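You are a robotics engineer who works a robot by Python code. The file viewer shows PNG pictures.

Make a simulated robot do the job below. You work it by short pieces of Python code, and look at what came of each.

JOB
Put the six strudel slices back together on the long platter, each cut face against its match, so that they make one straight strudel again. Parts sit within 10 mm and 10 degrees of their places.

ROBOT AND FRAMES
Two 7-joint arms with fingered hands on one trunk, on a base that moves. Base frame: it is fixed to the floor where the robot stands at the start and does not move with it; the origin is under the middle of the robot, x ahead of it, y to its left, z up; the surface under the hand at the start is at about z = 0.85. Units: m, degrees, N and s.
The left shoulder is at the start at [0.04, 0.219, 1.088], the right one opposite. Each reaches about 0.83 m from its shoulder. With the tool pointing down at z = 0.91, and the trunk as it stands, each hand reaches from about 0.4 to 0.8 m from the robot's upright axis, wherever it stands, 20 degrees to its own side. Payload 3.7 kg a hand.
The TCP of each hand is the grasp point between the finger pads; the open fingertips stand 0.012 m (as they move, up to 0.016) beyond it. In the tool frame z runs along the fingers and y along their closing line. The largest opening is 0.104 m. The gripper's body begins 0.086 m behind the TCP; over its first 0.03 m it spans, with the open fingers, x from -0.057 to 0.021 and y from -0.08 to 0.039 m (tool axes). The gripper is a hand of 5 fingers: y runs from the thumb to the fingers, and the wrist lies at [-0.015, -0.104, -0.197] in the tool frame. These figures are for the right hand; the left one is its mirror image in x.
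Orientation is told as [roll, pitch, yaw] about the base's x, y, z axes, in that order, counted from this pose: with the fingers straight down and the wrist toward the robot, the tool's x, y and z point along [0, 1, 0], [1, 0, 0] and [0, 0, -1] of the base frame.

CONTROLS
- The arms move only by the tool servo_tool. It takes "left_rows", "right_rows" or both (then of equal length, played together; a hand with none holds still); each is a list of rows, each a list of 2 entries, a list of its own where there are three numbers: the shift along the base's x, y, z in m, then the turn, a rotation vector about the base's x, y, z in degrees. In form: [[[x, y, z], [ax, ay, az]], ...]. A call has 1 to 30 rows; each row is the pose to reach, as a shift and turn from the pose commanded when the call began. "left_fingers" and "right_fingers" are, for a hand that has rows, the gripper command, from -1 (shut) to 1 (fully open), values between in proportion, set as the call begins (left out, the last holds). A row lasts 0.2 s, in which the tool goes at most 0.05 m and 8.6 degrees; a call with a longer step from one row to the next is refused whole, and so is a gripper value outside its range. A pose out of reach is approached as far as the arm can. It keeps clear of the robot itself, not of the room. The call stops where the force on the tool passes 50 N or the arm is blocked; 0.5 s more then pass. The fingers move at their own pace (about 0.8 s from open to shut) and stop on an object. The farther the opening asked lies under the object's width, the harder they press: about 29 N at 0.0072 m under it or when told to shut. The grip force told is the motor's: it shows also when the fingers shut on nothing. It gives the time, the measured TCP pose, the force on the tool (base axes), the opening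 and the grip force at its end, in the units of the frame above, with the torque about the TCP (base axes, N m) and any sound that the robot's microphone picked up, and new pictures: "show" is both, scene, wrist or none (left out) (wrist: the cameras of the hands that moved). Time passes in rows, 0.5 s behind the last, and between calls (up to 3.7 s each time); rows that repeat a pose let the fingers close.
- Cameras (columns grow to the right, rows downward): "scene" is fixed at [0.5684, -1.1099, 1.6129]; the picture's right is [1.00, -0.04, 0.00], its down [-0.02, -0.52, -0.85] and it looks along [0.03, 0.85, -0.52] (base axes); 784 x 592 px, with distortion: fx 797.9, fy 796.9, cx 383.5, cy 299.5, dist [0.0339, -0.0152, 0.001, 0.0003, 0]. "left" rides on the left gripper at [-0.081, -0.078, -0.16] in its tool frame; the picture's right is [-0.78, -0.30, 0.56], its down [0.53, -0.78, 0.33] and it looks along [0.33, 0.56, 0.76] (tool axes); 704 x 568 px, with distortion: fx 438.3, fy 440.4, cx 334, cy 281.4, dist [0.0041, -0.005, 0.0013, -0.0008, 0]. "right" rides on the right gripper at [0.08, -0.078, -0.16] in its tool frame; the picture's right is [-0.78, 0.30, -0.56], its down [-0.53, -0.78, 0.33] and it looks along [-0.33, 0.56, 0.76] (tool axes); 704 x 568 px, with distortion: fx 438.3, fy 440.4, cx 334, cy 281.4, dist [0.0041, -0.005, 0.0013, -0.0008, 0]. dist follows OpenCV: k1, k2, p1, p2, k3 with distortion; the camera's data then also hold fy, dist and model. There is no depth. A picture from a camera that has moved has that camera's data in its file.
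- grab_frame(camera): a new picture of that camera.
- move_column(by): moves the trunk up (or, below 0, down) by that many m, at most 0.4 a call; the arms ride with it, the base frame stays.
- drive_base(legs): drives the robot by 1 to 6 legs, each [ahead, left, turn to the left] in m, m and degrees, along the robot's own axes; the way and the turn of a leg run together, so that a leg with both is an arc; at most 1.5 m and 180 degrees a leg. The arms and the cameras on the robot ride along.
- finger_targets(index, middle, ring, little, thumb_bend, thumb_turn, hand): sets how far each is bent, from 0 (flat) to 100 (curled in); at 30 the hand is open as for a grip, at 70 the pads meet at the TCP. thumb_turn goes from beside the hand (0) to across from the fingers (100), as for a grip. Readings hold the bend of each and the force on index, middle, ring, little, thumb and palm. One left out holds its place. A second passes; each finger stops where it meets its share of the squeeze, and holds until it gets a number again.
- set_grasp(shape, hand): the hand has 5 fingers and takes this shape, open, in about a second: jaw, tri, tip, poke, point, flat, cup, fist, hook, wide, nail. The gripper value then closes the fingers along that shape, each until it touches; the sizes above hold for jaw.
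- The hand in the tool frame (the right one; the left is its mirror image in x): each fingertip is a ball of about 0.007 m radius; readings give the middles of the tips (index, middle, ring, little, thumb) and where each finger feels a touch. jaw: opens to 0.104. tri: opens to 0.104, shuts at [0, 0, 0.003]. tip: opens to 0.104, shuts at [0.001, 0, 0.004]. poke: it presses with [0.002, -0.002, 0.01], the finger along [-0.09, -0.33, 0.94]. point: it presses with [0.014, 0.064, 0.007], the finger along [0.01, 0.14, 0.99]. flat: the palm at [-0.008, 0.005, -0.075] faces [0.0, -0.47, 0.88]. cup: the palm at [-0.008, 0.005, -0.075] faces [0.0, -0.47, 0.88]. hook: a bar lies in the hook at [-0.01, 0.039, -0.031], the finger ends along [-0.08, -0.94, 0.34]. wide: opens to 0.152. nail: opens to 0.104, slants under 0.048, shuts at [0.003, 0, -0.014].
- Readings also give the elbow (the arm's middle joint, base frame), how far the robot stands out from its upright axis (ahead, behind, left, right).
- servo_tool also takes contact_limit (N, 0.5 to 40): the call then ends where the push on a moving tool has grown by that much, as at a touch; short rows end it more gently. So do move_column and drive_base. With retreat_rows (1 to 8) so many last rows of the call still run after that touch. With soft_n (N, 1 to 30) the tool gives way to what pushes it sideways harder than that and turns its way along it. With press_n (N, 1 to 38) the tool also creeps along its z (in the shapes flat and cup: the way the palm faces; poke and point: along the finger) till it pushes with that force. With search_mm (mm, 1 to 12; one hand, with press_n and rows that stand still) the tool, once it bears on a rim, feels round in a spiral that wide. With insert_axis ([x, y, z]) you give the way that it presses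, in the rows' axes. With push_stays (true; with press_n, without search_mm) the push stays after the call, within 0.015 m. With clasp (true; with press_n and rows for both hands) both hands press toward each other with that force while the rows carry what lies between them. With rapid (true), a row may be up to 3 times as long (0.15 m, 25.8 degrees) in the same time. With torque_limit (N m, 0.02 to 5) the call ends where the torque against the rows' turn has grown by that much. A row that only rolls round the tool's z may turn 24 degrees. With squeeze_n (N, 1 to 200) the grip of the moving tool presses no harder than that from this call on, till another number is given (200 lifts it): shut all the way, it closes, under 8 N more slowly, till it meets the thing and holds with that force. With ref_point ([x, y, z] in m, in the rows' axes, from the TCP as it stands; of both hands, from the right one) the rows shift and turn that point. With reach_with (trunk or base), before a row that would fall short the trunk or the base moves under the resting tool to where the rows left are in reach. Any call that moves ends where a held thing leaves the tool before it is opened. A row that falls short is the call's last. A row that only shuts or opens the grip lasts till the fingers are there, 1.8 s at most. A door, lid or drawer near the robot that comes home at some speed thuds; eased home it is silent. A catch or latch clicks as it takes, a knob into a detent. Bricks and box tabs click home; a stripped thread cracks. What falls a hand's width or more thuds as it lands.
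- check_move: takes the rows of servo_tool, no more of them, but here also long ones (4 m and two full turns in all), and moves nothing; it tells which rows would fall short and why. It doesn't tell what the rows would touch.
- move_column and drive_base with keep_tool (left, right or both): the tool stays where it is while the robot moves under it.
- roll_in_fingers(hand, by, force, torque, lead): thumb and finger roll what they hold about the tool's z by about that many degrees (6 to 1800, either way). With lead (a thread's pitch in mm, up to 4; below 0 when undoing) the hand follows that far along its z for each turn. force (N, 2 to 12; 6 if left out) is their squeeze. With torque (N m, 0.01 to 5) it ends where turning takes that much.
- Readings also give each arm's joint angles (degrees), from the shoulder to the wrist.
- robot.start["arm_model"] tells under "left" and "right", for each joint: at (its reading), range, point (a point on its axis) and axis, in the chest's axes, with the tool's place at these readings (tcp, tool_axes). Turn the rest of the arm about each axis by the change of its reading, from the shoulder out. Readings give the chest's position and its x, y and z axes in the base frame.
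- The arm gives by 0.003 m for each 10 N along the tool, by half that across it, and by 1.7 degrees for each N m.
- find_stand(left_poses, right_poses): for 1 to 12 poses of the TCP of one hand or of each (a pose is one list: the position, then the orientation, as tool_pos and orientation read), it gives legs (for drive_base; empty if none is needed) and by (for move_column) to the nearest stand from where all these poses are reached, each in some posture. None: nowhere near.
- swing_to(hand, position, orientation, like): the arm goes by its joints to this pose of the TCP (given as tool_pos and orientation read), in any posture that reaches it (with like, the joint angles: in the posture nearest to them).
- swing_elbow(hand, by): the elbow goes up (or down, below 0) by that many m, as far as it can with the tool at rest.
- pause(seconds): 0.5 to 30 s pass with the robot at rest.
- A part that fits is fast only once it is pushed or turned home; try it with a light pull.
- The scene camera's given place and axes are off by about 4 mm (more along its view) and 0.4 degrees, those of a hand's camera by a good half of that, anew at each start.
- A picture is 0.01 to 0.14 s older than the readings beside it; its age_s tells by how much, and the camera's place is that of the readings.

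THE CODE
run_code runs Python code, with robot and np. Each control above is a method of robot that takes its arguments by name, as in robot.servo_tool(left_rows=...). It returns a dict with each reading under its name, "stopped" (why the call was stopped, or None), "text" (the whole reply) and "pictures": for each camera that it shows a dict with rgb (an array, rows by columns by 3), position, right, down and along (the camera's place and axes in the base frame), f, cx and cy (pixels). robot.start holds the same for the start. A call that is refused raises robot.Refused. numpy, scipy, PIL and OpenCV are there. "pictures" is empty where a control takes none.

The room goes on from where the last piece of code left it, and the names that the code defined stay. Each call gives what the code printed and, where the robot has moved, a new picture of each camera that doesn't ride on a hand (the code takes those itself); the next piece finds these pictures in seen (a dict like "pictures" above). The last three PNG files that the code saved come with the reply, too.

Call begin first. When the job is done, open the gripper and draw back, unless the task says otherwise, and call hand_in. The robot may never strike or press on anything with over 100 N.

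Request:
begin()

```text
The code runs in /workdir/runs/start0.
time: 0.0
left_tool_pos: [0.5538, 0.1202, 1.1483]
left_orientation: [0.0, 0.1, 0.0]
left_wrist_force: [0.2, 0.8, 0.4]
left_wrist_torque: [0.0, 0.02, 0.03]
left_finger_gap: 0.1036
left_gripper_force: 0.0
left_shape: jaw
left_bend: [30.0, 30.0, 30.0, 30.0, 30.0, 97.0]
left_finger forces: [0.0, 0.1, 0.1, 0.0, 0.1, 0.1]
left_fingertips: [[-0.0066, 0.0585, 0.0034], [0.0111, 0.0587, 0.0037], [0.0277, 0.0603, -0.0004], [0.0431, 0.0568, -0.019], [0.0005, -0.0587, 0.0017]]
left_joint angles: [110.9, 27.3, -71.5, 81.1, -106.0, 98.3, -129.7]
left_elbow: [0.308, 0.3507, 1.198]
right_tool_pos: [0.441, -0.2079, 1.109]
right_orientation: [0.1, 0.0, 0.0]
right_wrist_force: [-0.6, -1.1, -0.2]
right_wrist_torque: [0.0, 0.01, -0.01]
right_finger_gap: 0.1038
right_gripper_force: 0.1
right_shape: jaw
right_bend: [30.0, 30.0, 30.0, 30.0, 30.0, 97.0]
right_finger forces: [0.0, 0.0, 0.1, 0.1, 0.0, 0.0]
right_fingertips: [[0.006, 0.0578, 0.0018], [-0.0108, 0.0591, 0.0037], [-0.0276, 0.0589, 0.0002], [-0.0432, 0.057, -0.0195], [0.0, -0.0592, 0.0023]]
right_joint angles: [92.9, 45.2, -46.0, 113.7, -105.9, 115.0, -124.2]
right_elbow: [0.2753, -0.4353, 1.1129]
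trunk travel left (down, up): [-0.325, 0.146]
robot x, y, heading: [0.0016, 0.0005, 0.2]
stands out: [0.63, 0.386, 0.423, 0.512]
chest position: [0.0023, -0.0008, 1.0877]
chest axes: [[1.0, 0.0, -0.0021], [0.0, 1.0, 0.0005], [0.0021, -0.0005, 1.0]]
at 0 s; pictures: scene
```

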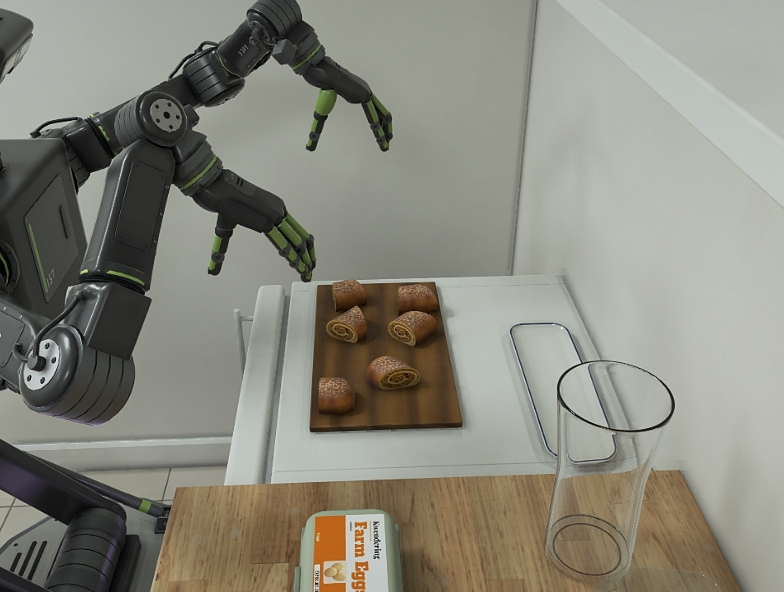

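```python
from PIL import Image
import cv2, json
print(robot.start.keys())
print(robot.start['arm_model'])
def save(p,name,scale=1,box=None):
    im=Image.fromarray(p['rgb'])
    if box: im=im.crop(box)
    if scale!=1: im=im.resize((int(im.width*scale),int(im.height*scale)),Image.LANCZOS)
    im.save(name)
P={}
for c in ['scene','left','right']:
    r=robot.grab_frame(camera=c)
    P[c]=r['pictures'][c]
    print({k:v for k,v in P[c].items() if k!='rgb'})
save(P['scene'],'s.png',3,(280,250,680,490))
save(P['left'],'l.png',1.5)
save(P['right'],'r.png',1.5)
```

```text
dict_keys(['stopped', 'text', 'time', 'left_tool_pos', 'left_orientation', 'left_wrist_force', 'left_wrist_torque', 'left_finger_gap', 'left_gripper_force', 'left_shape', 'left_bend', 'left_finger forces', 'left_fingertips', 'left_joint angles', 'left_elbow', 'right_tool_pos', 'right_orientation', 'right_wrist_force', 'right_wrist_torque', 'right_finger_gap', 'right_gripper_force', 'right_shape', 'right_bend', 'right_finger forces', 'right_fingertips', 'right_joint angles', 'right_elbow', 'trunk travel left (down, up)', 'robot x, y, heading', 'stands out', 'chest position', 'chest axes', 'pictures', 'arm_model'])
{'left': {'at': [110.92, 27.33, -71.51, 81.14, -105.97, 98.25, -129.67], 'range': [[-66.0, 170.0], [-23.0, 147.0], [-147.0, 147.0], [2.0, 144.0], [-164.0, 164.0], [-115.0, 115.0], [-172.0, 172.0]], 'point': [[0.0377, 0.1512, 0.0006], [0.0377, 0.2197, 0.0006], [0.1166, 0.2634, 0.0309], [0.3065, 0.3485, 0.1107], [0.3611, 0.2888, 0.1622], [0.4441, 0.1372, 0.261], [0.4773, 0.1372, 0.2172]], 'axis': [[0.0, -1.0, 0.0005], [-0.3591, 0.0005, 0.9333], [-0.8291, -0.4593, -0.3188], [0.4764, -0.2822, -0.8327], [-0.4167, 0.7615, -0.4965], [0.6132, 0.6387, 0.4648], [-0.6043, 0.0003, 0.7968]], 'slides': [False,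 False, False, False, False, False, False], 'tcp': [0.5491, 0.1222, 0.0641], 'tool_axes': [[-0.0002, 1.0, -0.0005], [1.0, 0.0002, 0.0031], [0.0031, -0.0005, -1.0]]}, 'right': {'at': [92.85, 45.16, -46.05, 113.7, -105.85, 114.97, -124.2], 'range': [[-66.0, 170.0], [-23.0, 147.0], [-147.0, 147.0], [2.0, 144.0], [-164.0, 164.0], [-115.0, 115.0], [-172.0, 172.0]], 'point': [[0.0377, -0.1501, 0.0007], [0.0377, -0.2186, 0.0008], [0.1047, -0.2861, 0.0043], [0.2705, -0.4334, 0.0269], [0.3014, -0.372, 0.0937], [0.3314, -0.2226, 0.2219], [0.3646, -0.2227, 0.1781]], 'axis': [[0.0, -1.0, 0.0005], [0.0519, -0.0005, -0.9987], [0.7041, -0.7091, 0.037], [-0.5289, -0.489, 0.6936], [0.1508, 0.7501, 0.6439], [-0.6589, 0.5618, -0.5002], [0.6044, -0.0004, -0.7967]], 'slides': [False, False, False, False, False, False, False], 'tcp': [0.4365, -0.2077, 0.025], 'tool_axes': [[0.0, 1.0, -0.0005], [1.0, 0.0, 0.0032], [0.0032, -0.0005, -1.0]]}}
{'position': array([ 0.5684, -1.1099,  1.6129]), 'right': array([ 0.9993, -0.0368,  0.    ]), 'down': array([-0.0192, -0.5224, -0.8525]), 'along': array([ 0.0314,  0.8519, -0.5228]), 'f': 797.9, 'cx': 383.5, 'cy': 299.5, 'fy': 796.9, 'dist': array([ 0.0339, -0.0152,  0.001 ,  0.0003,  0.    ]), 'model': 'radial', 'age_s': 0.095}
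{'position': array([0.476 , 0.0399, 1.3085]), 'right': array([-0.2966, -0.7761, -0.5564]), 'down': array([-0.778 ,  0.5343, -0.3304]), 'along': array([ 0.5538,  0.3349, -0.7624]), 'f': 438.3, 'cx': 334.0, 'cy': 281.4, 'fy': 440.4, 'dist': array([ 0.0041, -0.005 ,  0.0013, -0.0008,  0.    ]), 'model': 'radial', 'age_s': 0.025}
{'position': array([ 0.3614, -0.1273,  1.2686]), 'right': array([ 0.2966, -0.7762,  0.5563]), 'down': array([-0.7764, -0.5352, -0.3329]), 'along': array([ 0.5562, -0.3332, -0.7614]), 'f': 438.3, 'cx': 334.0, 'cy': 281.4, 'fy': 440.4, 'dist': array([ 0.0041, -0.005 ,  0.0013, -0.0008,  0.    ]), 'model': 'radial', 'age_s': 0.017}
at 0 s; pictures: s.png, l.png, r.png
```

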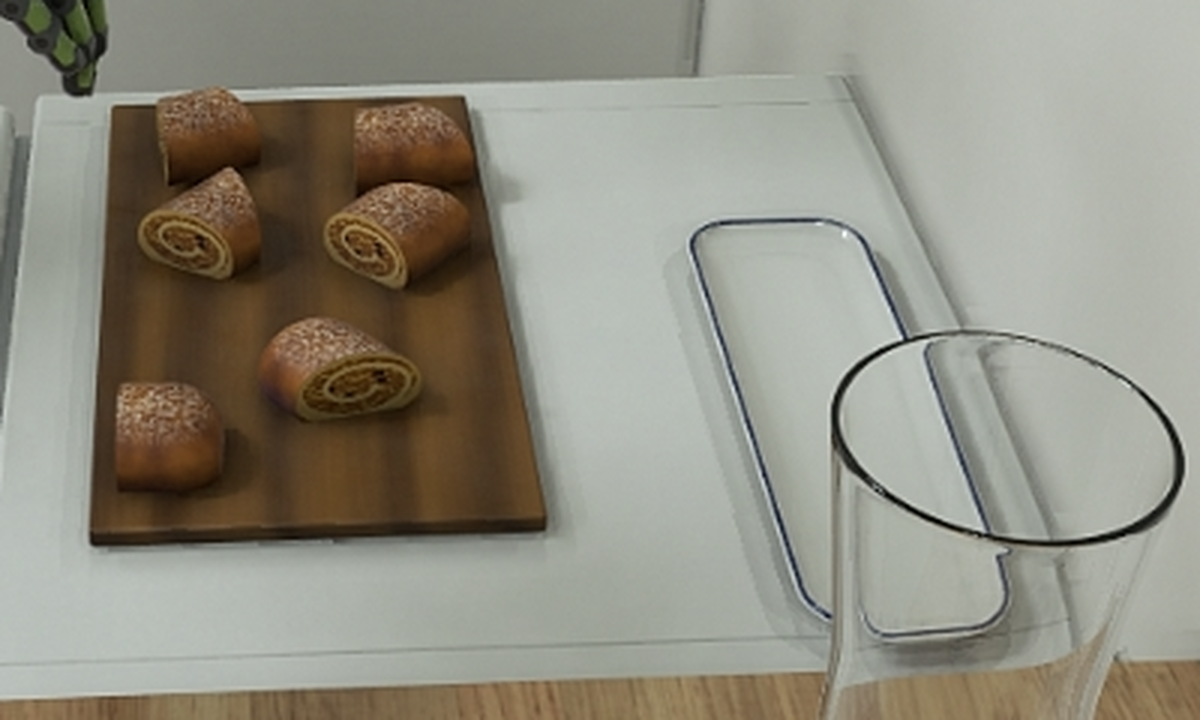

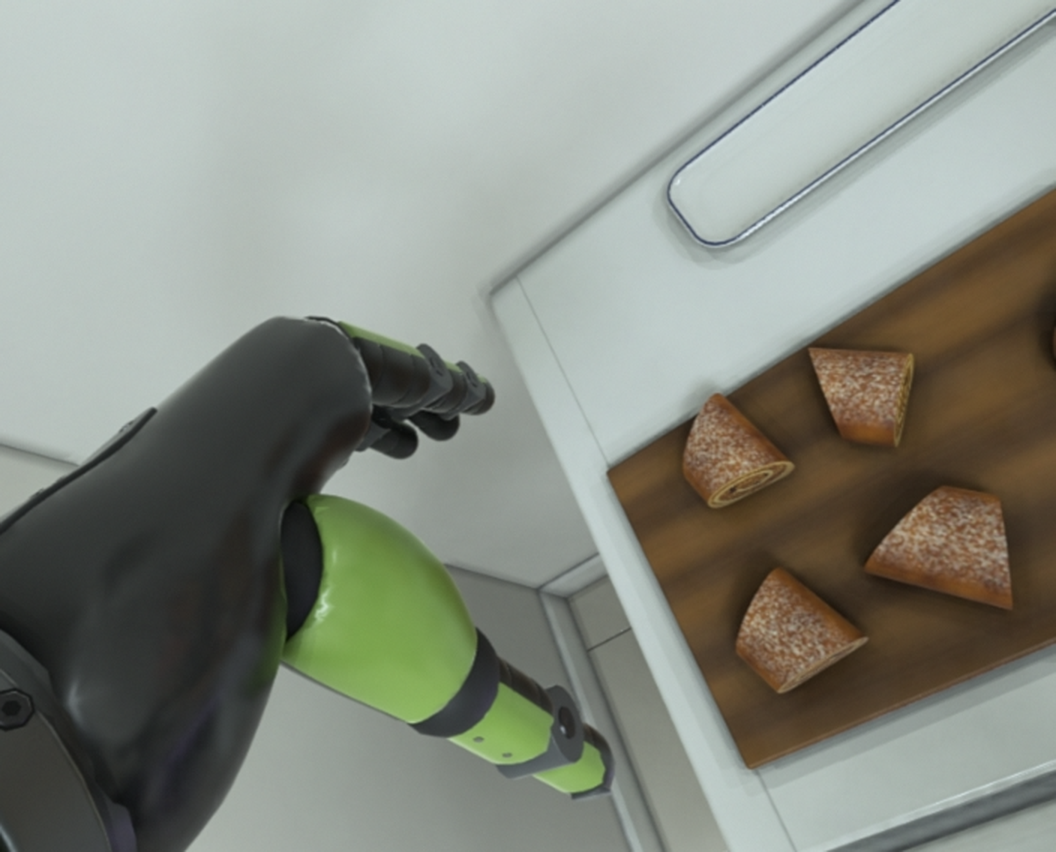

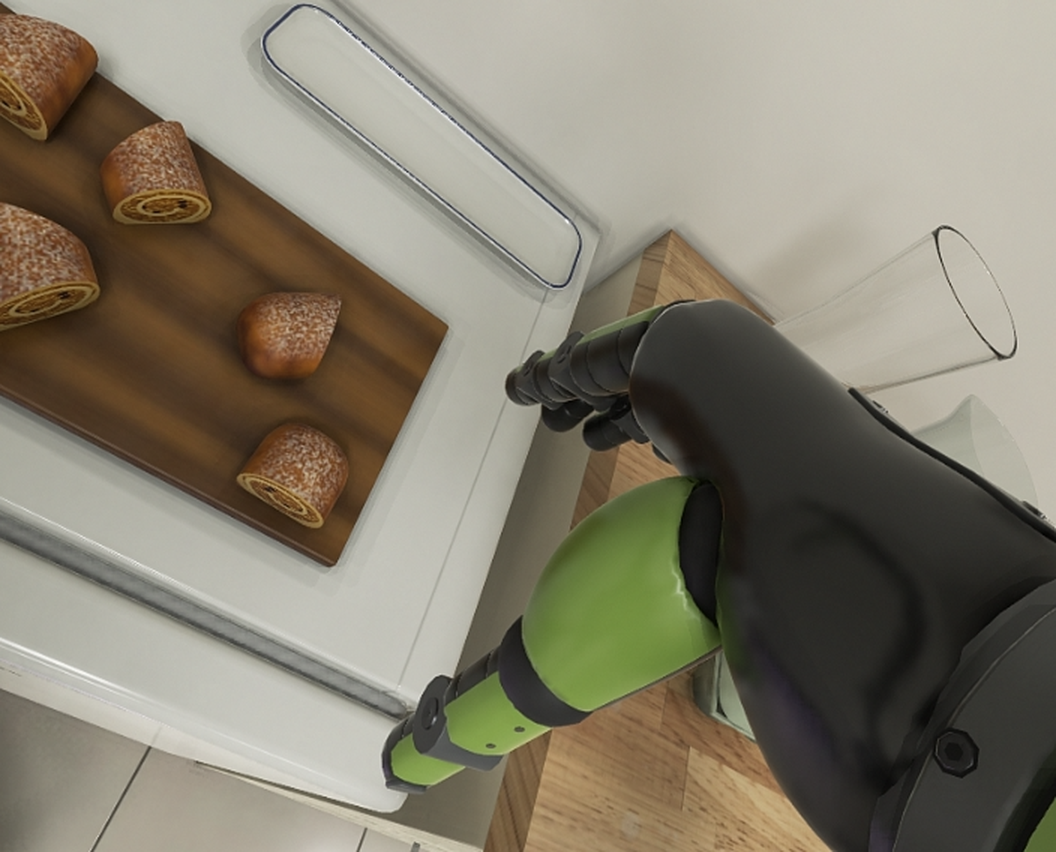

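```python
from scipy.spatial.transform import Rotation as Rot
from scipy.optimize import least_squares
def Kof(p): return np.array([[p['f'],0,p['cx']],[0,p['fy'],p['cy']],[0,0,1.]])
def Rof(p):
    R=np.array([p['right'],p['down'],p['along']],float)
    u,s,vt=np.linalg.svd(R); return u@vt
def proj(p,X):
    X=np.atleast_2d(np.asarray(X,float))
    c=(X-p['position'])@Rof(p).T
    x=c[:,0]/c[:,2];y=c[:,1]/c[:,2]
    k1,k2,p1,p2,k3=p['dist']; r2=x*x+y*y
    d=1+k1*r2+k2*r2*r2+k3*r2**3
    xd=x*d+2*p1*x*y+p2*(r2+2*x*x); yd=y*d+p1*(r2+2*y*y)+2*p2*x*y
    return np.stack([p['f']*xd+p['cx'],p['fy']*yd+p['cy']],1)
def ray(p,uv):
    uv=np.atleast_2d(np.asarray(uv,float))
    n=cv2.undistortPoints(uv.reshape(-1,1,2),Kof(p),np.asarray(p['dist'],float)).reshape(-1,2)
    d=np.c_[n,np.ones(len(n))]@Rof(p)
    return d/np.linalg.norm(d,axis=1,keepdims=True)
def onz(p,uv,z):
    d=ray(p,uv); t=(z-p['position'][2])/d[:,2]
    return p['position']+d*t[:,None]
def tri(obs):
    A=np.zeros((3,3));b=np.zeros(3)
    for p,uv in obs:
        d=ray(p,uv)[0];M=np.eye(3)-np.outer(d,d);A+=M;b+=M@p['position']
    X=np.linalg.solve(A,b)
    return X,[np.round(proj(p,X)[0]-uv,1) for p,uv in obs]
def ortho(p,z,xr,yr,res=0.0005):
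    # image: up=+x, left=+y
    xs=np.arange(xr[1],xr[0],-res); ys=np.arange(yr[1],yr[0],-res)
    Xg,Yg=np.meshgrid(xs,ys,indexing='ij')
    uv=proj(p,np.c_[Xg.ravel(),Yg.ravel(),np.full(Xg.size,z)]).astype(np.float32)
    return cv2.remap(p['rgb'],uv[:,0].reshape(Xg.shape),uv[:,1].reshape(Xg.shape),cv2.INTER_CUBIC)
def grid(im,xr,yr,res,step=0.05):
    im=im.copy()
    for x in np.arange(np.ceil(xr[0]/step)*step,xr[1],step):
        v=int(round((xr[1]-x)/res)); cv2.line(im,(0,v),(im.shape[1],v),(0,255,255),1); cv2.putText(im,'%.2f'%x,(2,v-2),0,0.45,(255,0,0),1)
    for y in np.arange(np.ceil(yr[0]/step)*step,yr[1],step):
        u=int(round((yr[1]-y)/res)); cv2.line(im,(u,0),(u,im.shape[0]),(0,255,255),1); cv2.putText(im,'%.2f'%y,(u+2,12),0,0.45,(255,0,0),1)
    return im
S=lambda u,v:(280+(u+.5)/3-.5,250+(v+.5)/3-.5)
H=lambda u,v:((u+.5)/1.5-.5,(v+.5)/1.5-.5)
print(tri([(P['scene'],S(466,96)),(P['left'],H(608,471))]))
print(tri([(P['scene'],S(112,105)),(P['left'],H(751,768))]))
print(tri([(P['scene'],S(546,517)),(P['right'],H(447,324))]))
print(tri([(P['scene'],S(90,532)),(P['right'],H(335,563))]))
print(tri([(P['scene'],S(845,75)),(P['left'],H(490,293))]))
xr=(0.4,0.95);yr=(-0.35,0.35)
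for c in P:
    Image.fromarray(grid(ortho(P[c],0.865,xr,yr,0.0007),xr,yr,0.0007)).save(c+'.png')
```

```text
(array([0.70786227, 0.16712728, 0.86360044]), [array([-1.8,  1.2]), array([-2.4, -2.6])])
(array([0.49103656, 0.16314663, 0.86645092]), [array([-0.8,  0.1]), array([-1. , -1.8])])
(array([ 0.71176383, -0.22868406,  0.86137499]), [array([-1. ,  0.9]), array([ 0.4, -1.6])])
(array([ 0.49450524, -0.23179067,  0.86273231]), [array([-0.7,  0.3]), array([ 0.3, -1.2])])
(array([0.9545164 , 0.203799  , 0.85123501]), [array([-1.5,  1.7]), array([-2.2, -1.8])])
at 0 s; pictures: scene.png, left.png, right.png
```

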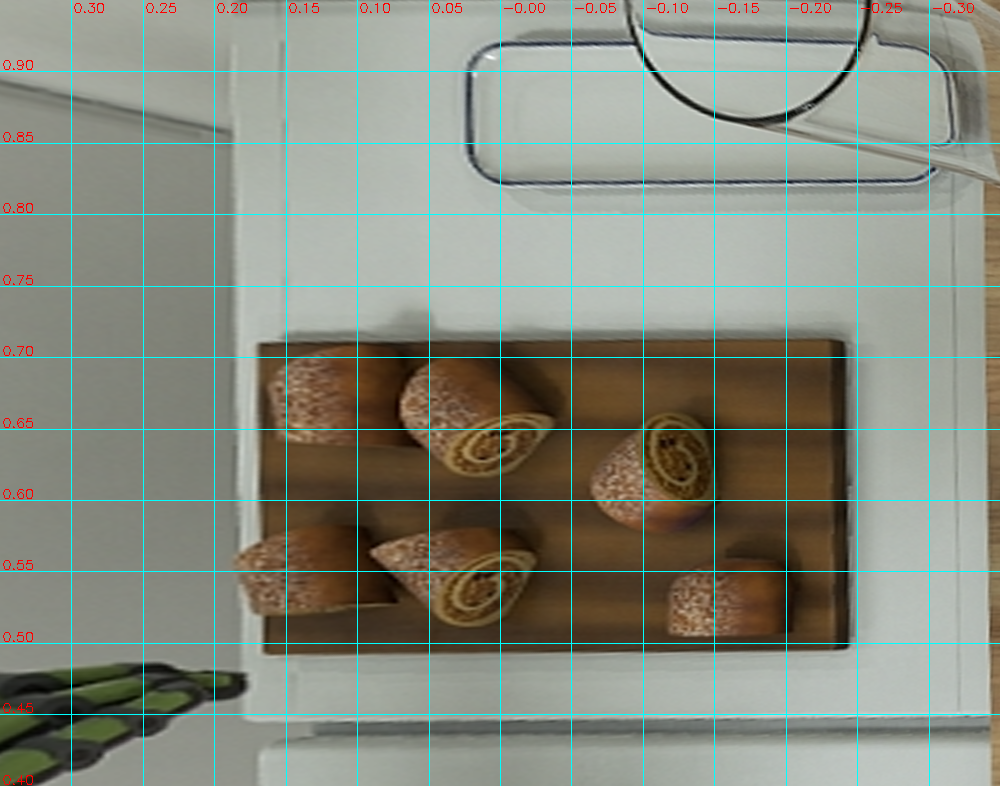

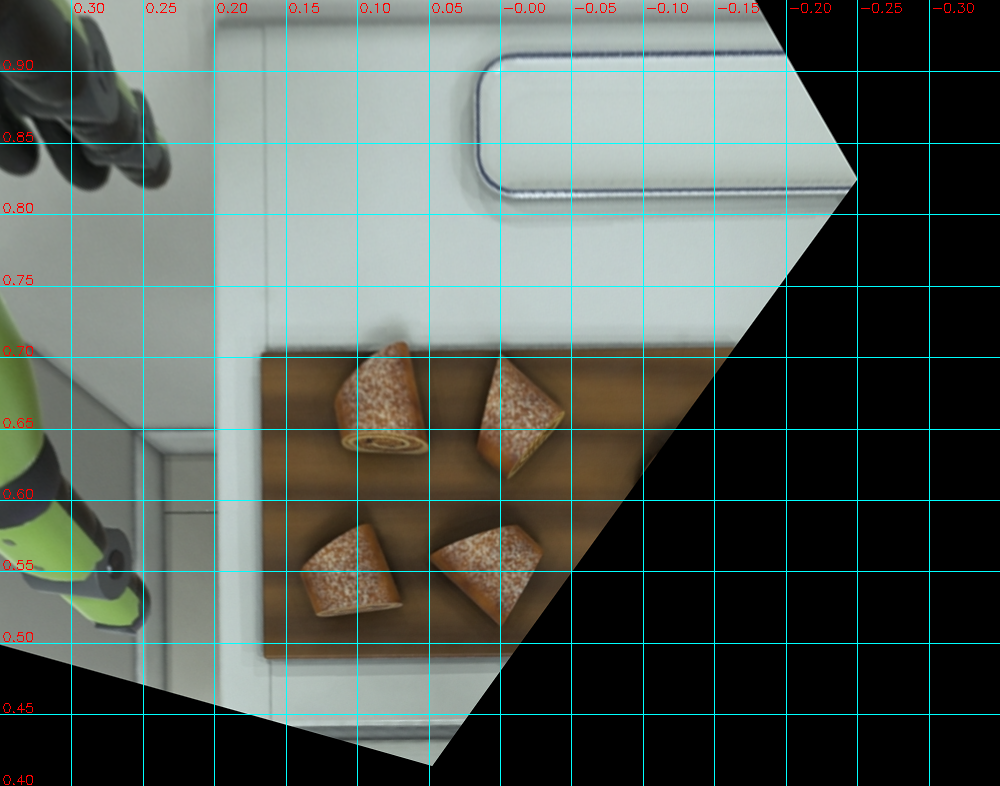

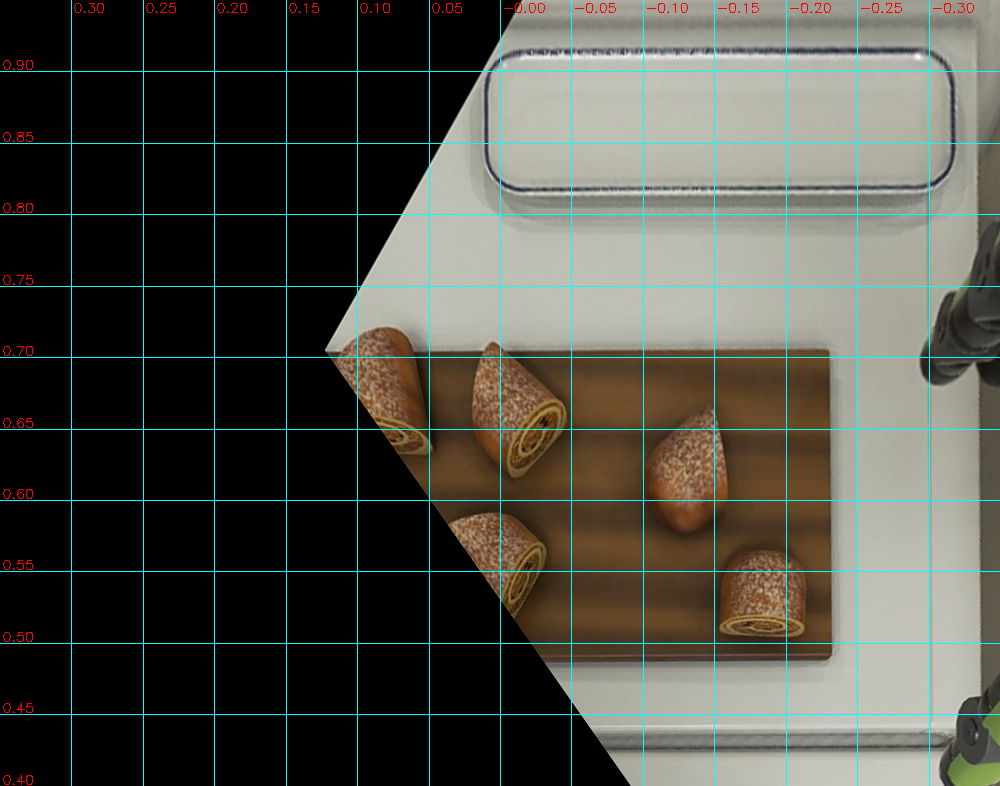

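```python
R0=np.array([[0,1,0],[1,0,0],[0,0,-1.]]).T
def Rrpy(o): return Rot.from_euler('xyz',o,degrees=True)
last=dict(robot.start)
def upd(r):
    global last
    for k,v in r.items(): last[k]=v
    return r
def pose(h): return np.array(last[h+'_tool_pos'],float),Rrpy(last[h+'_orientation'])
def rows_to(h,pos,o,step=0.035,astep=6.5,nmin=1,start=None):
    p0,r0=pose(h) if start is None else start
    r1=o if isinstance(o,Rot) else Rrpy(o)
    d=np.asarray(pos,float)-p0; rv=(r1*r0.inv()).as_rotvec(degrees=True)
    n=max(nmin,int(np.ceil(np.linalg.norm(d)/step)),int(np.ceil(np.linalg.norm(rv)/astep)))
    return [[list(map(float,d*(i+1)/n)),list(map(float,rv*(i+1)/n))] for i in range(n)]
def st(h):
    print(h,'pos',last[h+'_tool_pos'],'o',last[h+'_orientation'],'F',last[h+'_wrist_force'],'gap',last[h+'_finger_gap'],'gf',last[h+'_gripper_force'],'ff',last[h+'_finger forces'],'\n   q',last[h+'_joint angles'],'elb',last[h+'_elbow'],'stopped',last['stopped'],'t',last['time'])
def go(h,pos,o,step=0.035,astep=6.5,nmin=1,quiet=False,**kw):
    rows=rows_to(h,pos,o,step,astep,nmin)
    assert len(rows)<=30,len(rows)
    r=upd(robot.servo_tool(**{h+'_rows':rows},**kw))
    if not quiet or r['stopped']: st(h)
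    return r
def chk(h,pos,o):
    p0,r0=pose(h); rv=(Rrpy(o)*r0.inv()).as_rotvec(degrees=True)
    r=robot.check_move(**{h+'_rows':[[list(map(float,np.array(pos)-p0)),list(map(float,rv))]]})
    return r['text']
def snap(c): 
    return robot.grab_frame(camera=c)['pictures'][c]
for pos,o in [([0.68,0.12,1.0],[0,0,0]),([0.66,0.1,1.0],[-10,15,0]),([0.865,-0.15,0.88],[0,0,0]),([0.865,-0.15,0.88],[0,-15,0])]:
    print(pos,o,chk('left',pos,o))
for pos,o in [([0.865,-0.03,0.88],[0,0,0]),([0.865,-0.27,0.88],[0,0,0]),([0.865,-0.15,0.88],[0,-15,0])]:
    print(pos,o,chk('right',pos,o))
print(robot.find_stand(right_poses=[[0.865,-0.03,0.88,0,0,0],[0.865,-0.27,0.88,0,0,0]]))
# vase
print(tri([(P['scene'],(616,396)),(P['right'],H(975,292))]))
print(tri([(P['scene'],(680,470)),(P['right'],H(671,230))]))
```

```text
[0.68, 0.12, 1.0] [0, 0, 0] every row is in reach
left fingertips at the last pose, as now bent (base frame): [[0.737, 0.115, 0.998], [0.738, 0.132, 0.997], [0.739, 0.149, 1.001], [0.736, 0.164, 1.02], [0.62, 0.121, 0.999]]
[0.66, 0.1, 1.0] [-10, 15, 0] every row is in reach
left fingertips at the last pose, as now bent (base frame): [[0.714, 0.095, 0.984], [0.714, 0.112, 0.98], [0.716, 0.129, 0.981], [0.717, 0.147, 0.997], [0.601, 0.101, 1.015]]
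[0.865, -0.15, 0.88] [0, 0, 0] left hand would fall short: row 1 (row 1: the arm is stretched; short by 0.252 m and 0.0 degrees; no clear posture reaches the last pose from here; it does with the base 0.3 m ahead and 0.0 to the left; with reach_with the robot looks for a place from which the rows are in reach)
left fingertips at the last pose, as now bent (base frame): [[0.922, -0.155, 0.878], [0.923, -0.138, 0.877], [0.924, -0.121, 0.881], [0.921, -0.106, 0.9], [0.805, -0.149, 0.879]]
[0.865, -0.15, 0.88] [0, -15, 0] left hand would fall short: row 1 (row 1: the arm is stretched; short by 0.21 m and 6.0 degrees; no clear posture reaches the last pose from here; it does with the base 0.3 m ahead and 0.0 to the left; with reach_with the robot looks for a place from which the rows are in reach)
left fingertips at the last pose, as now bent (base frame): [[0.921, -0.155, 0.893], [0.922, -0.138, 0.893], [0.922, -0.121, 0.897], [0.914, -0.106, 0.914], [0.807, -0.149, 0.864]]
[0.865, -0.03, 0.88] [0, 0, 0] right hand would fall short: row 1 (row 1: the arm is stretched; short by 0.149 m and 0.0 degrees; no clear posture reaches the last pose from here; it does with the base 0.2 m ahead and 0.0 to the left; with reach_with the robot looks for a place from which the rows are in reach)
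right fingertips at the last pose, as now bent (base frame): [[0.922, -0.024, 0.879], [0.923, -0.041, 0.878], [0.923, -0.058, 0.882], [0.921, -0.073, 0.901], [0.805, -0.03, 0.88]]
[0.865, -0.27, 0.88] [0, 0, 0] right hand would fall short: row 1 (row 1: joint 7 at its end (1 is at the shoulder); short by 0.134 m and 0.0 degrees; no clear posture reaches the last pose from here; it does with the base 0.2 m ahead and 0.0 to the left; with reach_with the robot looks for a place from which the rows are in reach)
right fingertips at the last pose, as now bent (base frame): [[0.922, -0.264, 0.879], [0.923, -0.281, 0.878], [0.923, -0.298, 0.882], [0.921, -0.313, 0.901], [0.805, -0.27, 0.88]]
[0.865, -0.15, 0.88] [0, -15, 0] right hand would fall short: row 1 (row 1: joint 4, 7 at its end (1 is at the shoulder); short by 0.08 m and 3.0 degrees; no clear posture reaches the last pose from here; it does with the base 0.2 m ahead and 0.0 to the left; with reach_with the robot looks for a place from which the rows are in reach)
right fingertips at the last pose, as now bent (base frame): [[0.921, -0.144, 0.894], [0.922, -0.161, 0.893], [0.921, -0.178, 0.897], [0.914, -0.193, 0.915], [0.808, -0.15, 0.864]]
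{'stopped': None, 'text': 'legs: [[0.075, -0.075, 0.0], [0.0, 0.0, 60.0]]\nby: 0.0', 'legs': [[0.075, -0.075, 0.0], [0.0, 0.0, 60.0]], 'by': 0.0, 'pictures': {}}
(array([ 0.81332706, -0.50987095,  1.12756353]), [array([-1.7,  2.5]), array([ 1.5, -2.5])])
(array([ 0.96011907, -0.38806753,  0.9101315 ]), [array([-1.9,  2.6]), array([ 0.9, -2.5])])
at 0 s; pictures: scene
```

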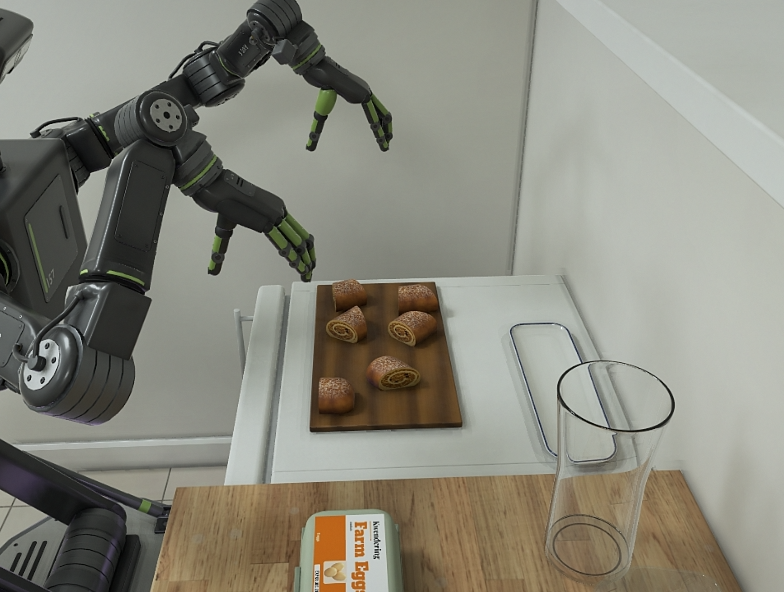

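```python
V=[]
for pos,o in [([0.60,0.16,1.03],[-12,8,0]),([0.68,0.16,1.03],[-12,5,0])]:
    print(chk('left',pos,o))
    go('left',pos,o)
    V.append(snap('left')); print(V[-1]['position'],V[-1]['along'])
save(V[0],'a.png',1.5);save(V[1],'b.png',1.5)
```

```text
every row is in reach
left fingertips at the last pose, as now bent (base frame): [[0.656, 0.155, 1.022], [0.657, 0.171, 1.017], [0.658, 0.189, 1.017], [0.657, 0.207, 1.033], [0.54, 0.161, 1.037]]
left pos [0.599, 0.1595, 1.0295] o [-12.2, 8.1, 0.2] F [-0.3, -0.1, 0.0] gap 0.1036 gf 0.0 ff [0.0, 0.1, 0.0, 0.0, 0.0, 0.0] 
   q [95.5, 35.1, -70.5, 77.3, -102.8, 84.4, -134.0] elb [0.3104, 0.3847, 1.123] stopped None t 2.0
[0.5478 0.1155 1.2117] [ 0.4349  0.1694 -0.8844]
every row is in reach
left fingertips at the last pose, as now bent (base frame): [[0.738, 0.155, 1.025], [0.738, 0.172, 1.021], [0.739, 0.189, 1.021], [0.738, 0.208, 1.037], [0.621, 0.162, 1.035]]
left pos [0.6802, 0.1608, 1.0302] o [-11.8, 5.1, -0.4] F [-0.3, 0.4, 0.5] gap 0.1037 gf 0.1 ff [0.0, 0.0, 0.0, 0.0, 0.1, 0.1] 
   q [97.1, 23.0, -71.2, 50.6, -104.3, 77.4, -149.2] elb [0.3334, 0.3263, 1.1299] stopped None t 3.1
[0.6188 0.1152 1.2101] [ 0.4822  0.1682 -0.8598]
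at 3 s; pictures: scene, a.png, b.png
```

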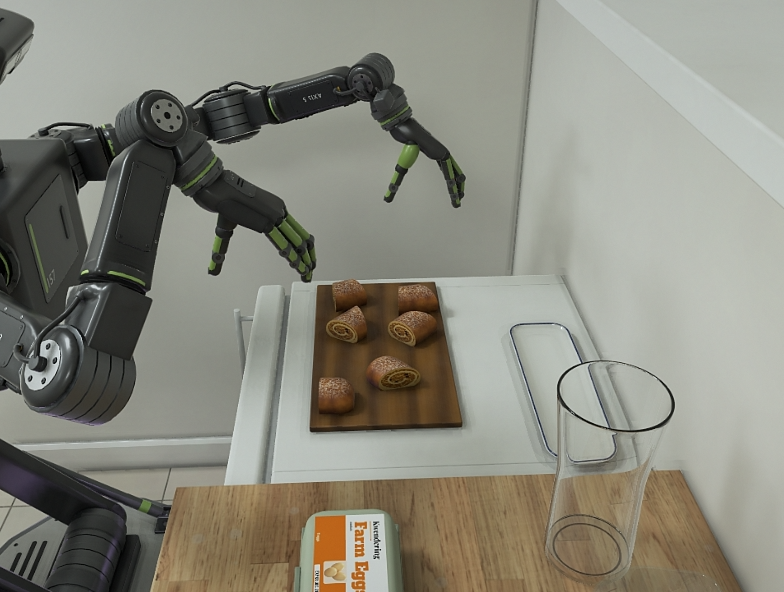

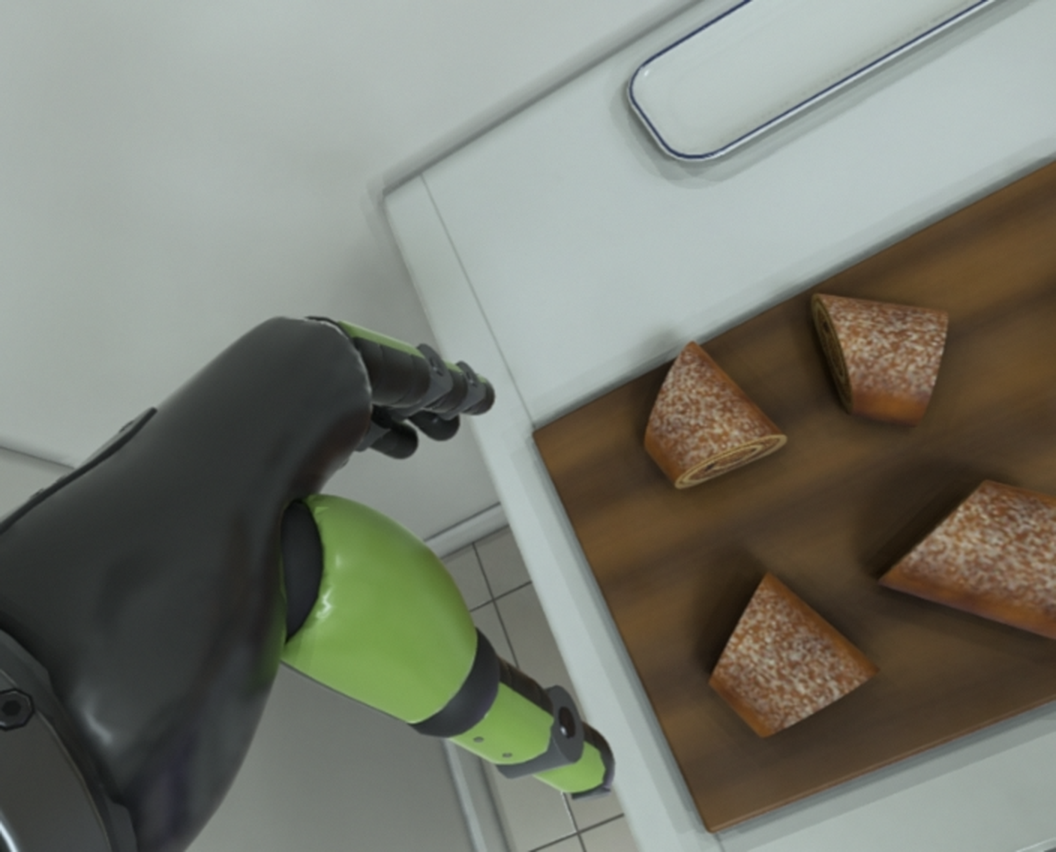

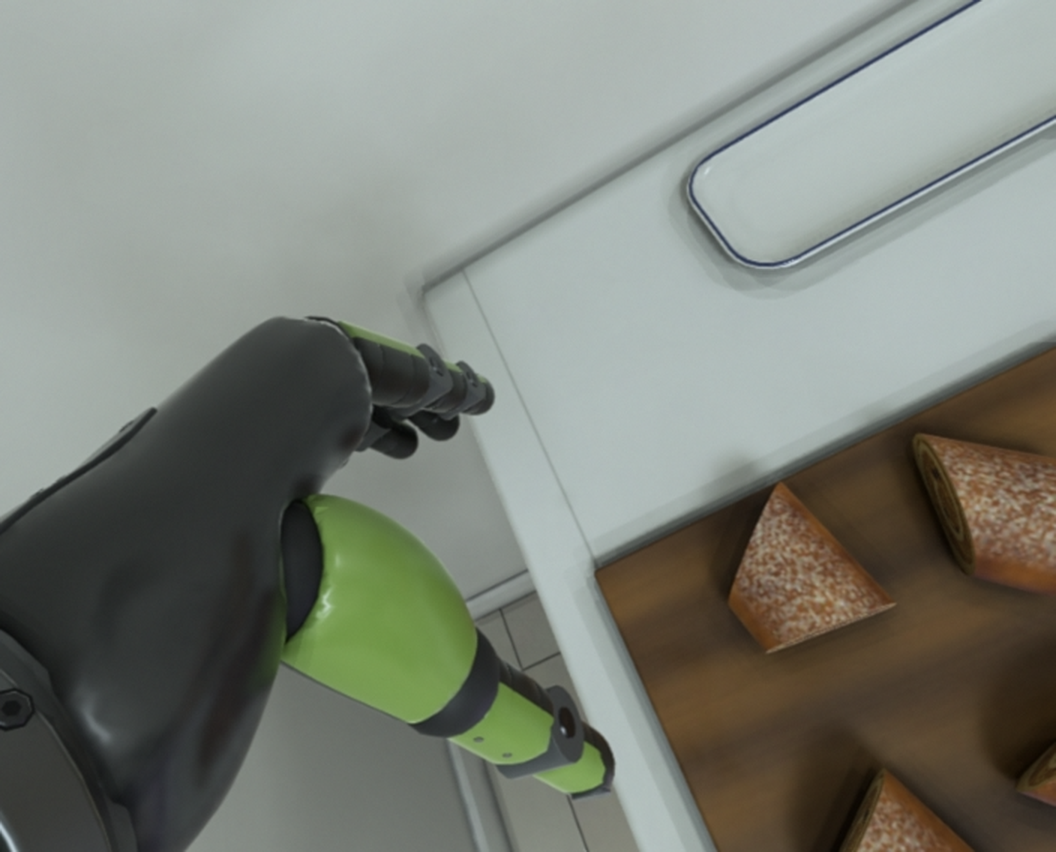

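```python
for pos,o in [([0.69,0.05,1.03],[-12,5,0]),([0.60,0.05,1.03],[-12,8,0]),([0.53,0.08,1.03],[-12,8,0])]:
    print(chk('left',pos,o)[:60])
    go('left',pos,o)
    V.append(snap('left')); print(V[-1]['position'],V[-1]['along'])
save(V[2],'a.png',1.5);save(V[3],'b.png',1.5);save(V[4],'c.png',1.5)
```

```text
every row is in reach
left fingertips at the last pose, as n
left pos [0.6894, 0.0504, 1.0316] o [-11.8, 4.7, 0.2] F [0.2, 0.4, -0.3] gap 0.1037 gf 0.0 ff [0.0, 0.0, 0.0, 0.0, 0.0, 0.1] 
   q [99.1, 7.2, -73.8, 39.7, -106.8, 75.0, -143.1] elb [0.3506, 0.2378, 1.1445] stopped None t 4.4
[0.6278 0.0036 1.2101] [ 0.4877  0.1721 -0.8558]
every row is in reach
left fingertips at the last pose, as n
left pos [0.6003, 0.0513, 1.0302] o [-11.8, 7.7, 0.3] F [0.0, -0.4, -0.3] gap 0.1037 gf 0.1 ff [0.1, 0.1, 0.0, 0.0, 0.0, 0.0] 
   q [97.7, 21.1, -74.1, 73.1, -105.9, 83.8, -123.8] elb [0.3381, 0.3132, 1.1329] stopped None t 5.5
[0.5481 0.0034 1.2117] [ 0.4413  0.1739 -0.8804]
every row is in reach
left fingertips at the last pose, as n
left pos [0.5292, 0.0788, 1.0302] o [-12.2, 8.2, -0.1] F [0.3, 0.6, -0.9] gap 0.1037 gf 0.3 ff [0.0, 0.1, 0.1, 0.0, 0.0, 0.0] 
   q [96.0, 32.2, -70.8, 94.3, -104.1, 88.9, -114.8] elb [0.3142, 0.3733, 1.1232] stopped None t 6.7
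[0.478  0.0348 1.213 ] [ 0.4334  0.164  -0.8861]
at 7 s; pictures: scene, a.png, b.png, c.png
```

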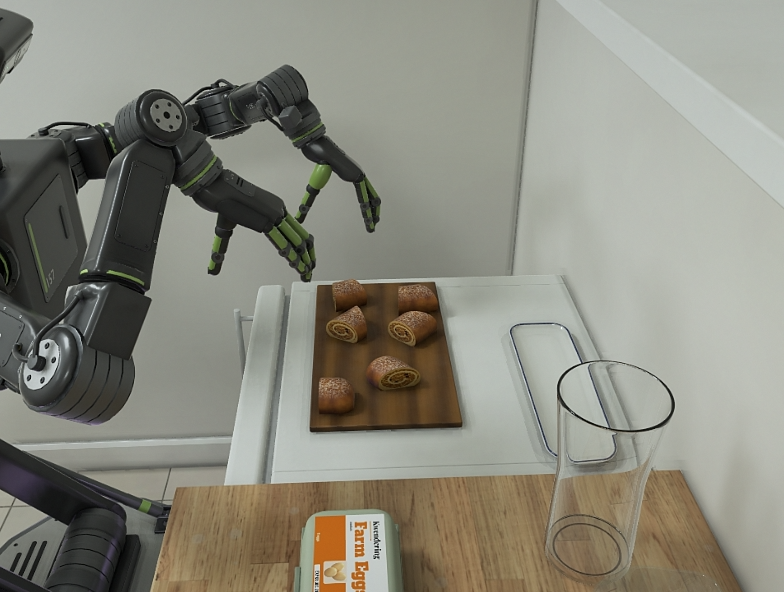

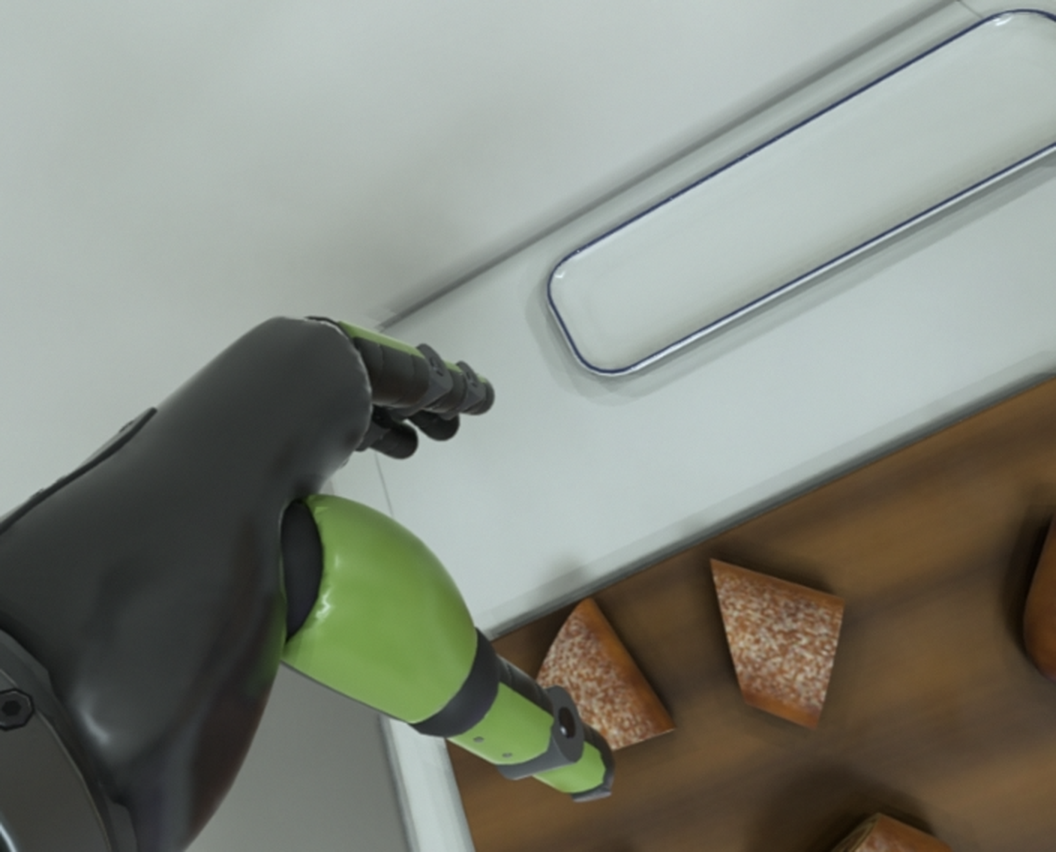

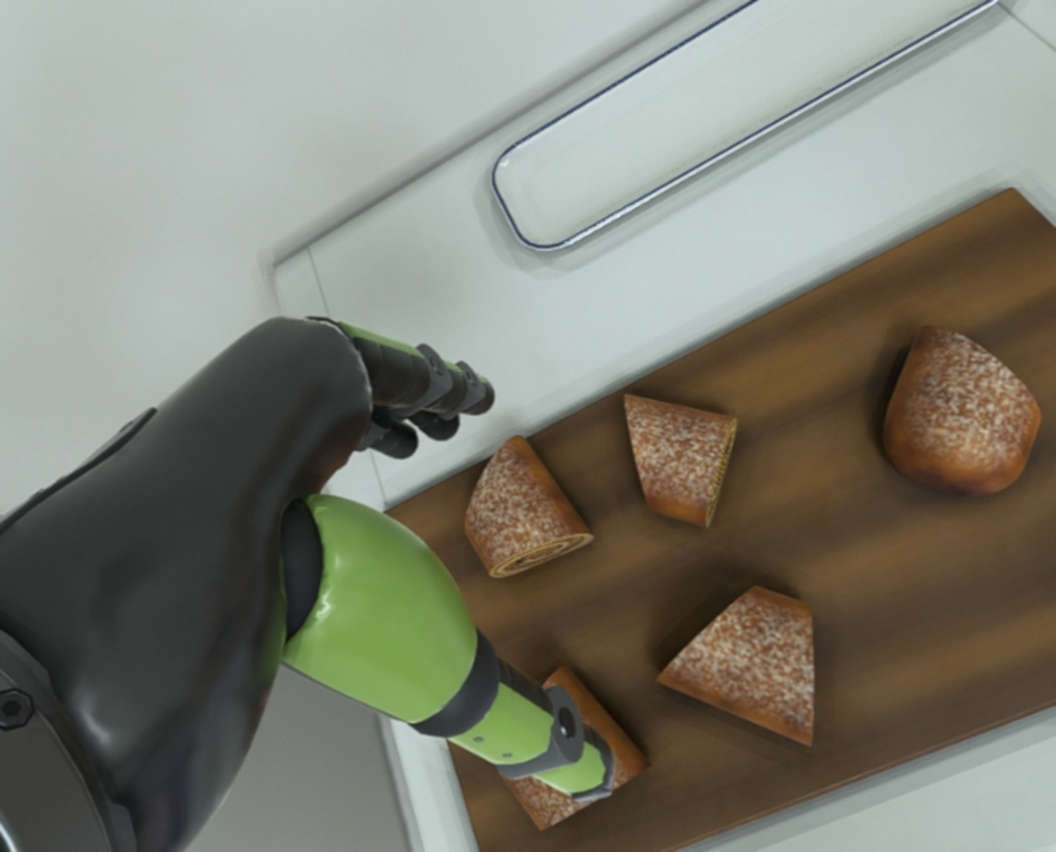

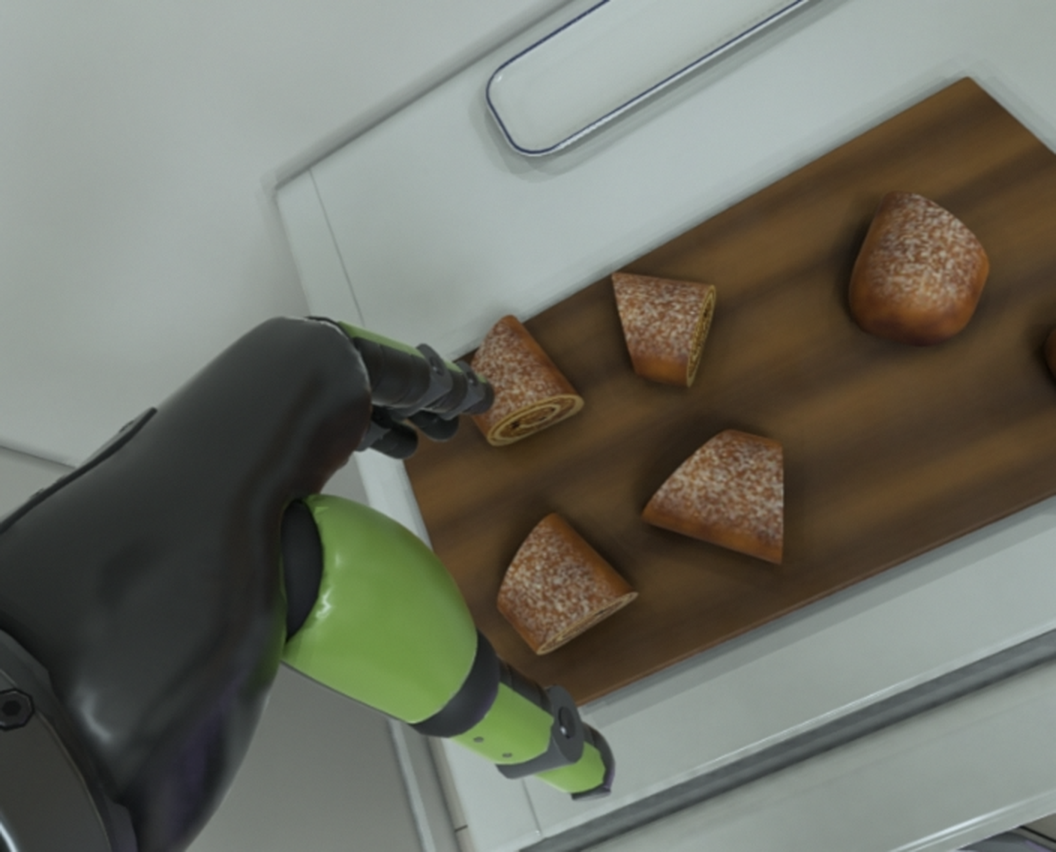

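```python
go('left',[0.53,0.28,1.10],[0,0,0])
for pos,o in [([0.57,-0.22,1.05],[12,8,0]),([0.67,-0.19,1.04],[12,5,0]),([0.62,-0.05,1.04],[12,8,0])]:
    print(chk('right',pos,o)[:100])
    go('right',pos,o)
    V.append(snap('right')); print(V[-1]['position'],V[-1]['along'])
save(V[5],'a.png',1.5);save(V[6],'b.png',1.5);save(V[7],'c.png',1.5)
```

```text
left pos [0.531, 0.2805, 1.0988] o [-0.3, 0.0, -0.1] F [-0.8, -0.8, 0.5] gap 0.1037 gf 0.0 ff [0.1, 0.0, 0.0, 0.0, 0.0, 0.1] 
   q [102.7, 53.0, -67.5, 94.4, -104.0, 93.4, -141.9] elb [0.2417, 0.4619, 1.1404] stopped None t 9.1
every row is in reach
right fingertips at the last pose, as now bent (base frame): [[0.626, -0.214, 
right pos [0.5677, -0.2204, 1.0498] o [11.7, 8.2, 0.0] F [0.6, -0.5, -0.1] gap 0.1039 gf 0.0 ff [0.0, 0.1, 0.0, 0.1, 0.1, 0.0] 
   q [91.1, 42.7, -59.4, 83.4, -104.0, 92.2, -138.5] elb [0.2857, -0.4216, 1.1014] stopped None t 11.3
[ 0.5135 -0.1738  1.2309] [ 0.4353 -0.1729 -0.8836]
every row is in reach
right fingertips at the last pose, as now bent (base frame): [[0.728, -0.183, 
right pos [0.6714, -0.1894, 1.041] o [11.9, 4.8, -0.1] F [0.4, -0.6, 0.1] gap 0.1039 gf 0.0 ff [0.0, 0.1, 0.0, 0.0, 0.1, 0.0] 
   q [94.2, 26.1, -62.8, 54.0, -109.5, 81.8, -150.7] elb [0.3295, -0.3461, 1.1177] stopped None t 12.7
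[ 0.607  -0.1424  1.2204] [ 0.482  -0.1681 -0.8599]
every row is in reach
right fingertips at the last pose, as now bent (base frame): [[0.676, -0.044, 
right pos [0.6207, -0.0503, 1.0396] o [12.3, 8.1, 0.0] F [-0.3, -0.6, 0.4] gap 0.1039 gf 0.0 ff [0.1, 0.1, 0.0, 0.1, 0.0, 0.1] 
   q [94.9, 16.8, -66.2, 65.4, -110.9, 87.0, -129.9] elb [0.3474, -0.2916, 1.121] stopped None t 14.7
[ 0.5659 -0.0037  1.2217] [ 0.4346 -0.1645 -0.8855]
at 15 s; pictures: scene, a.png, b.png, c.png
```

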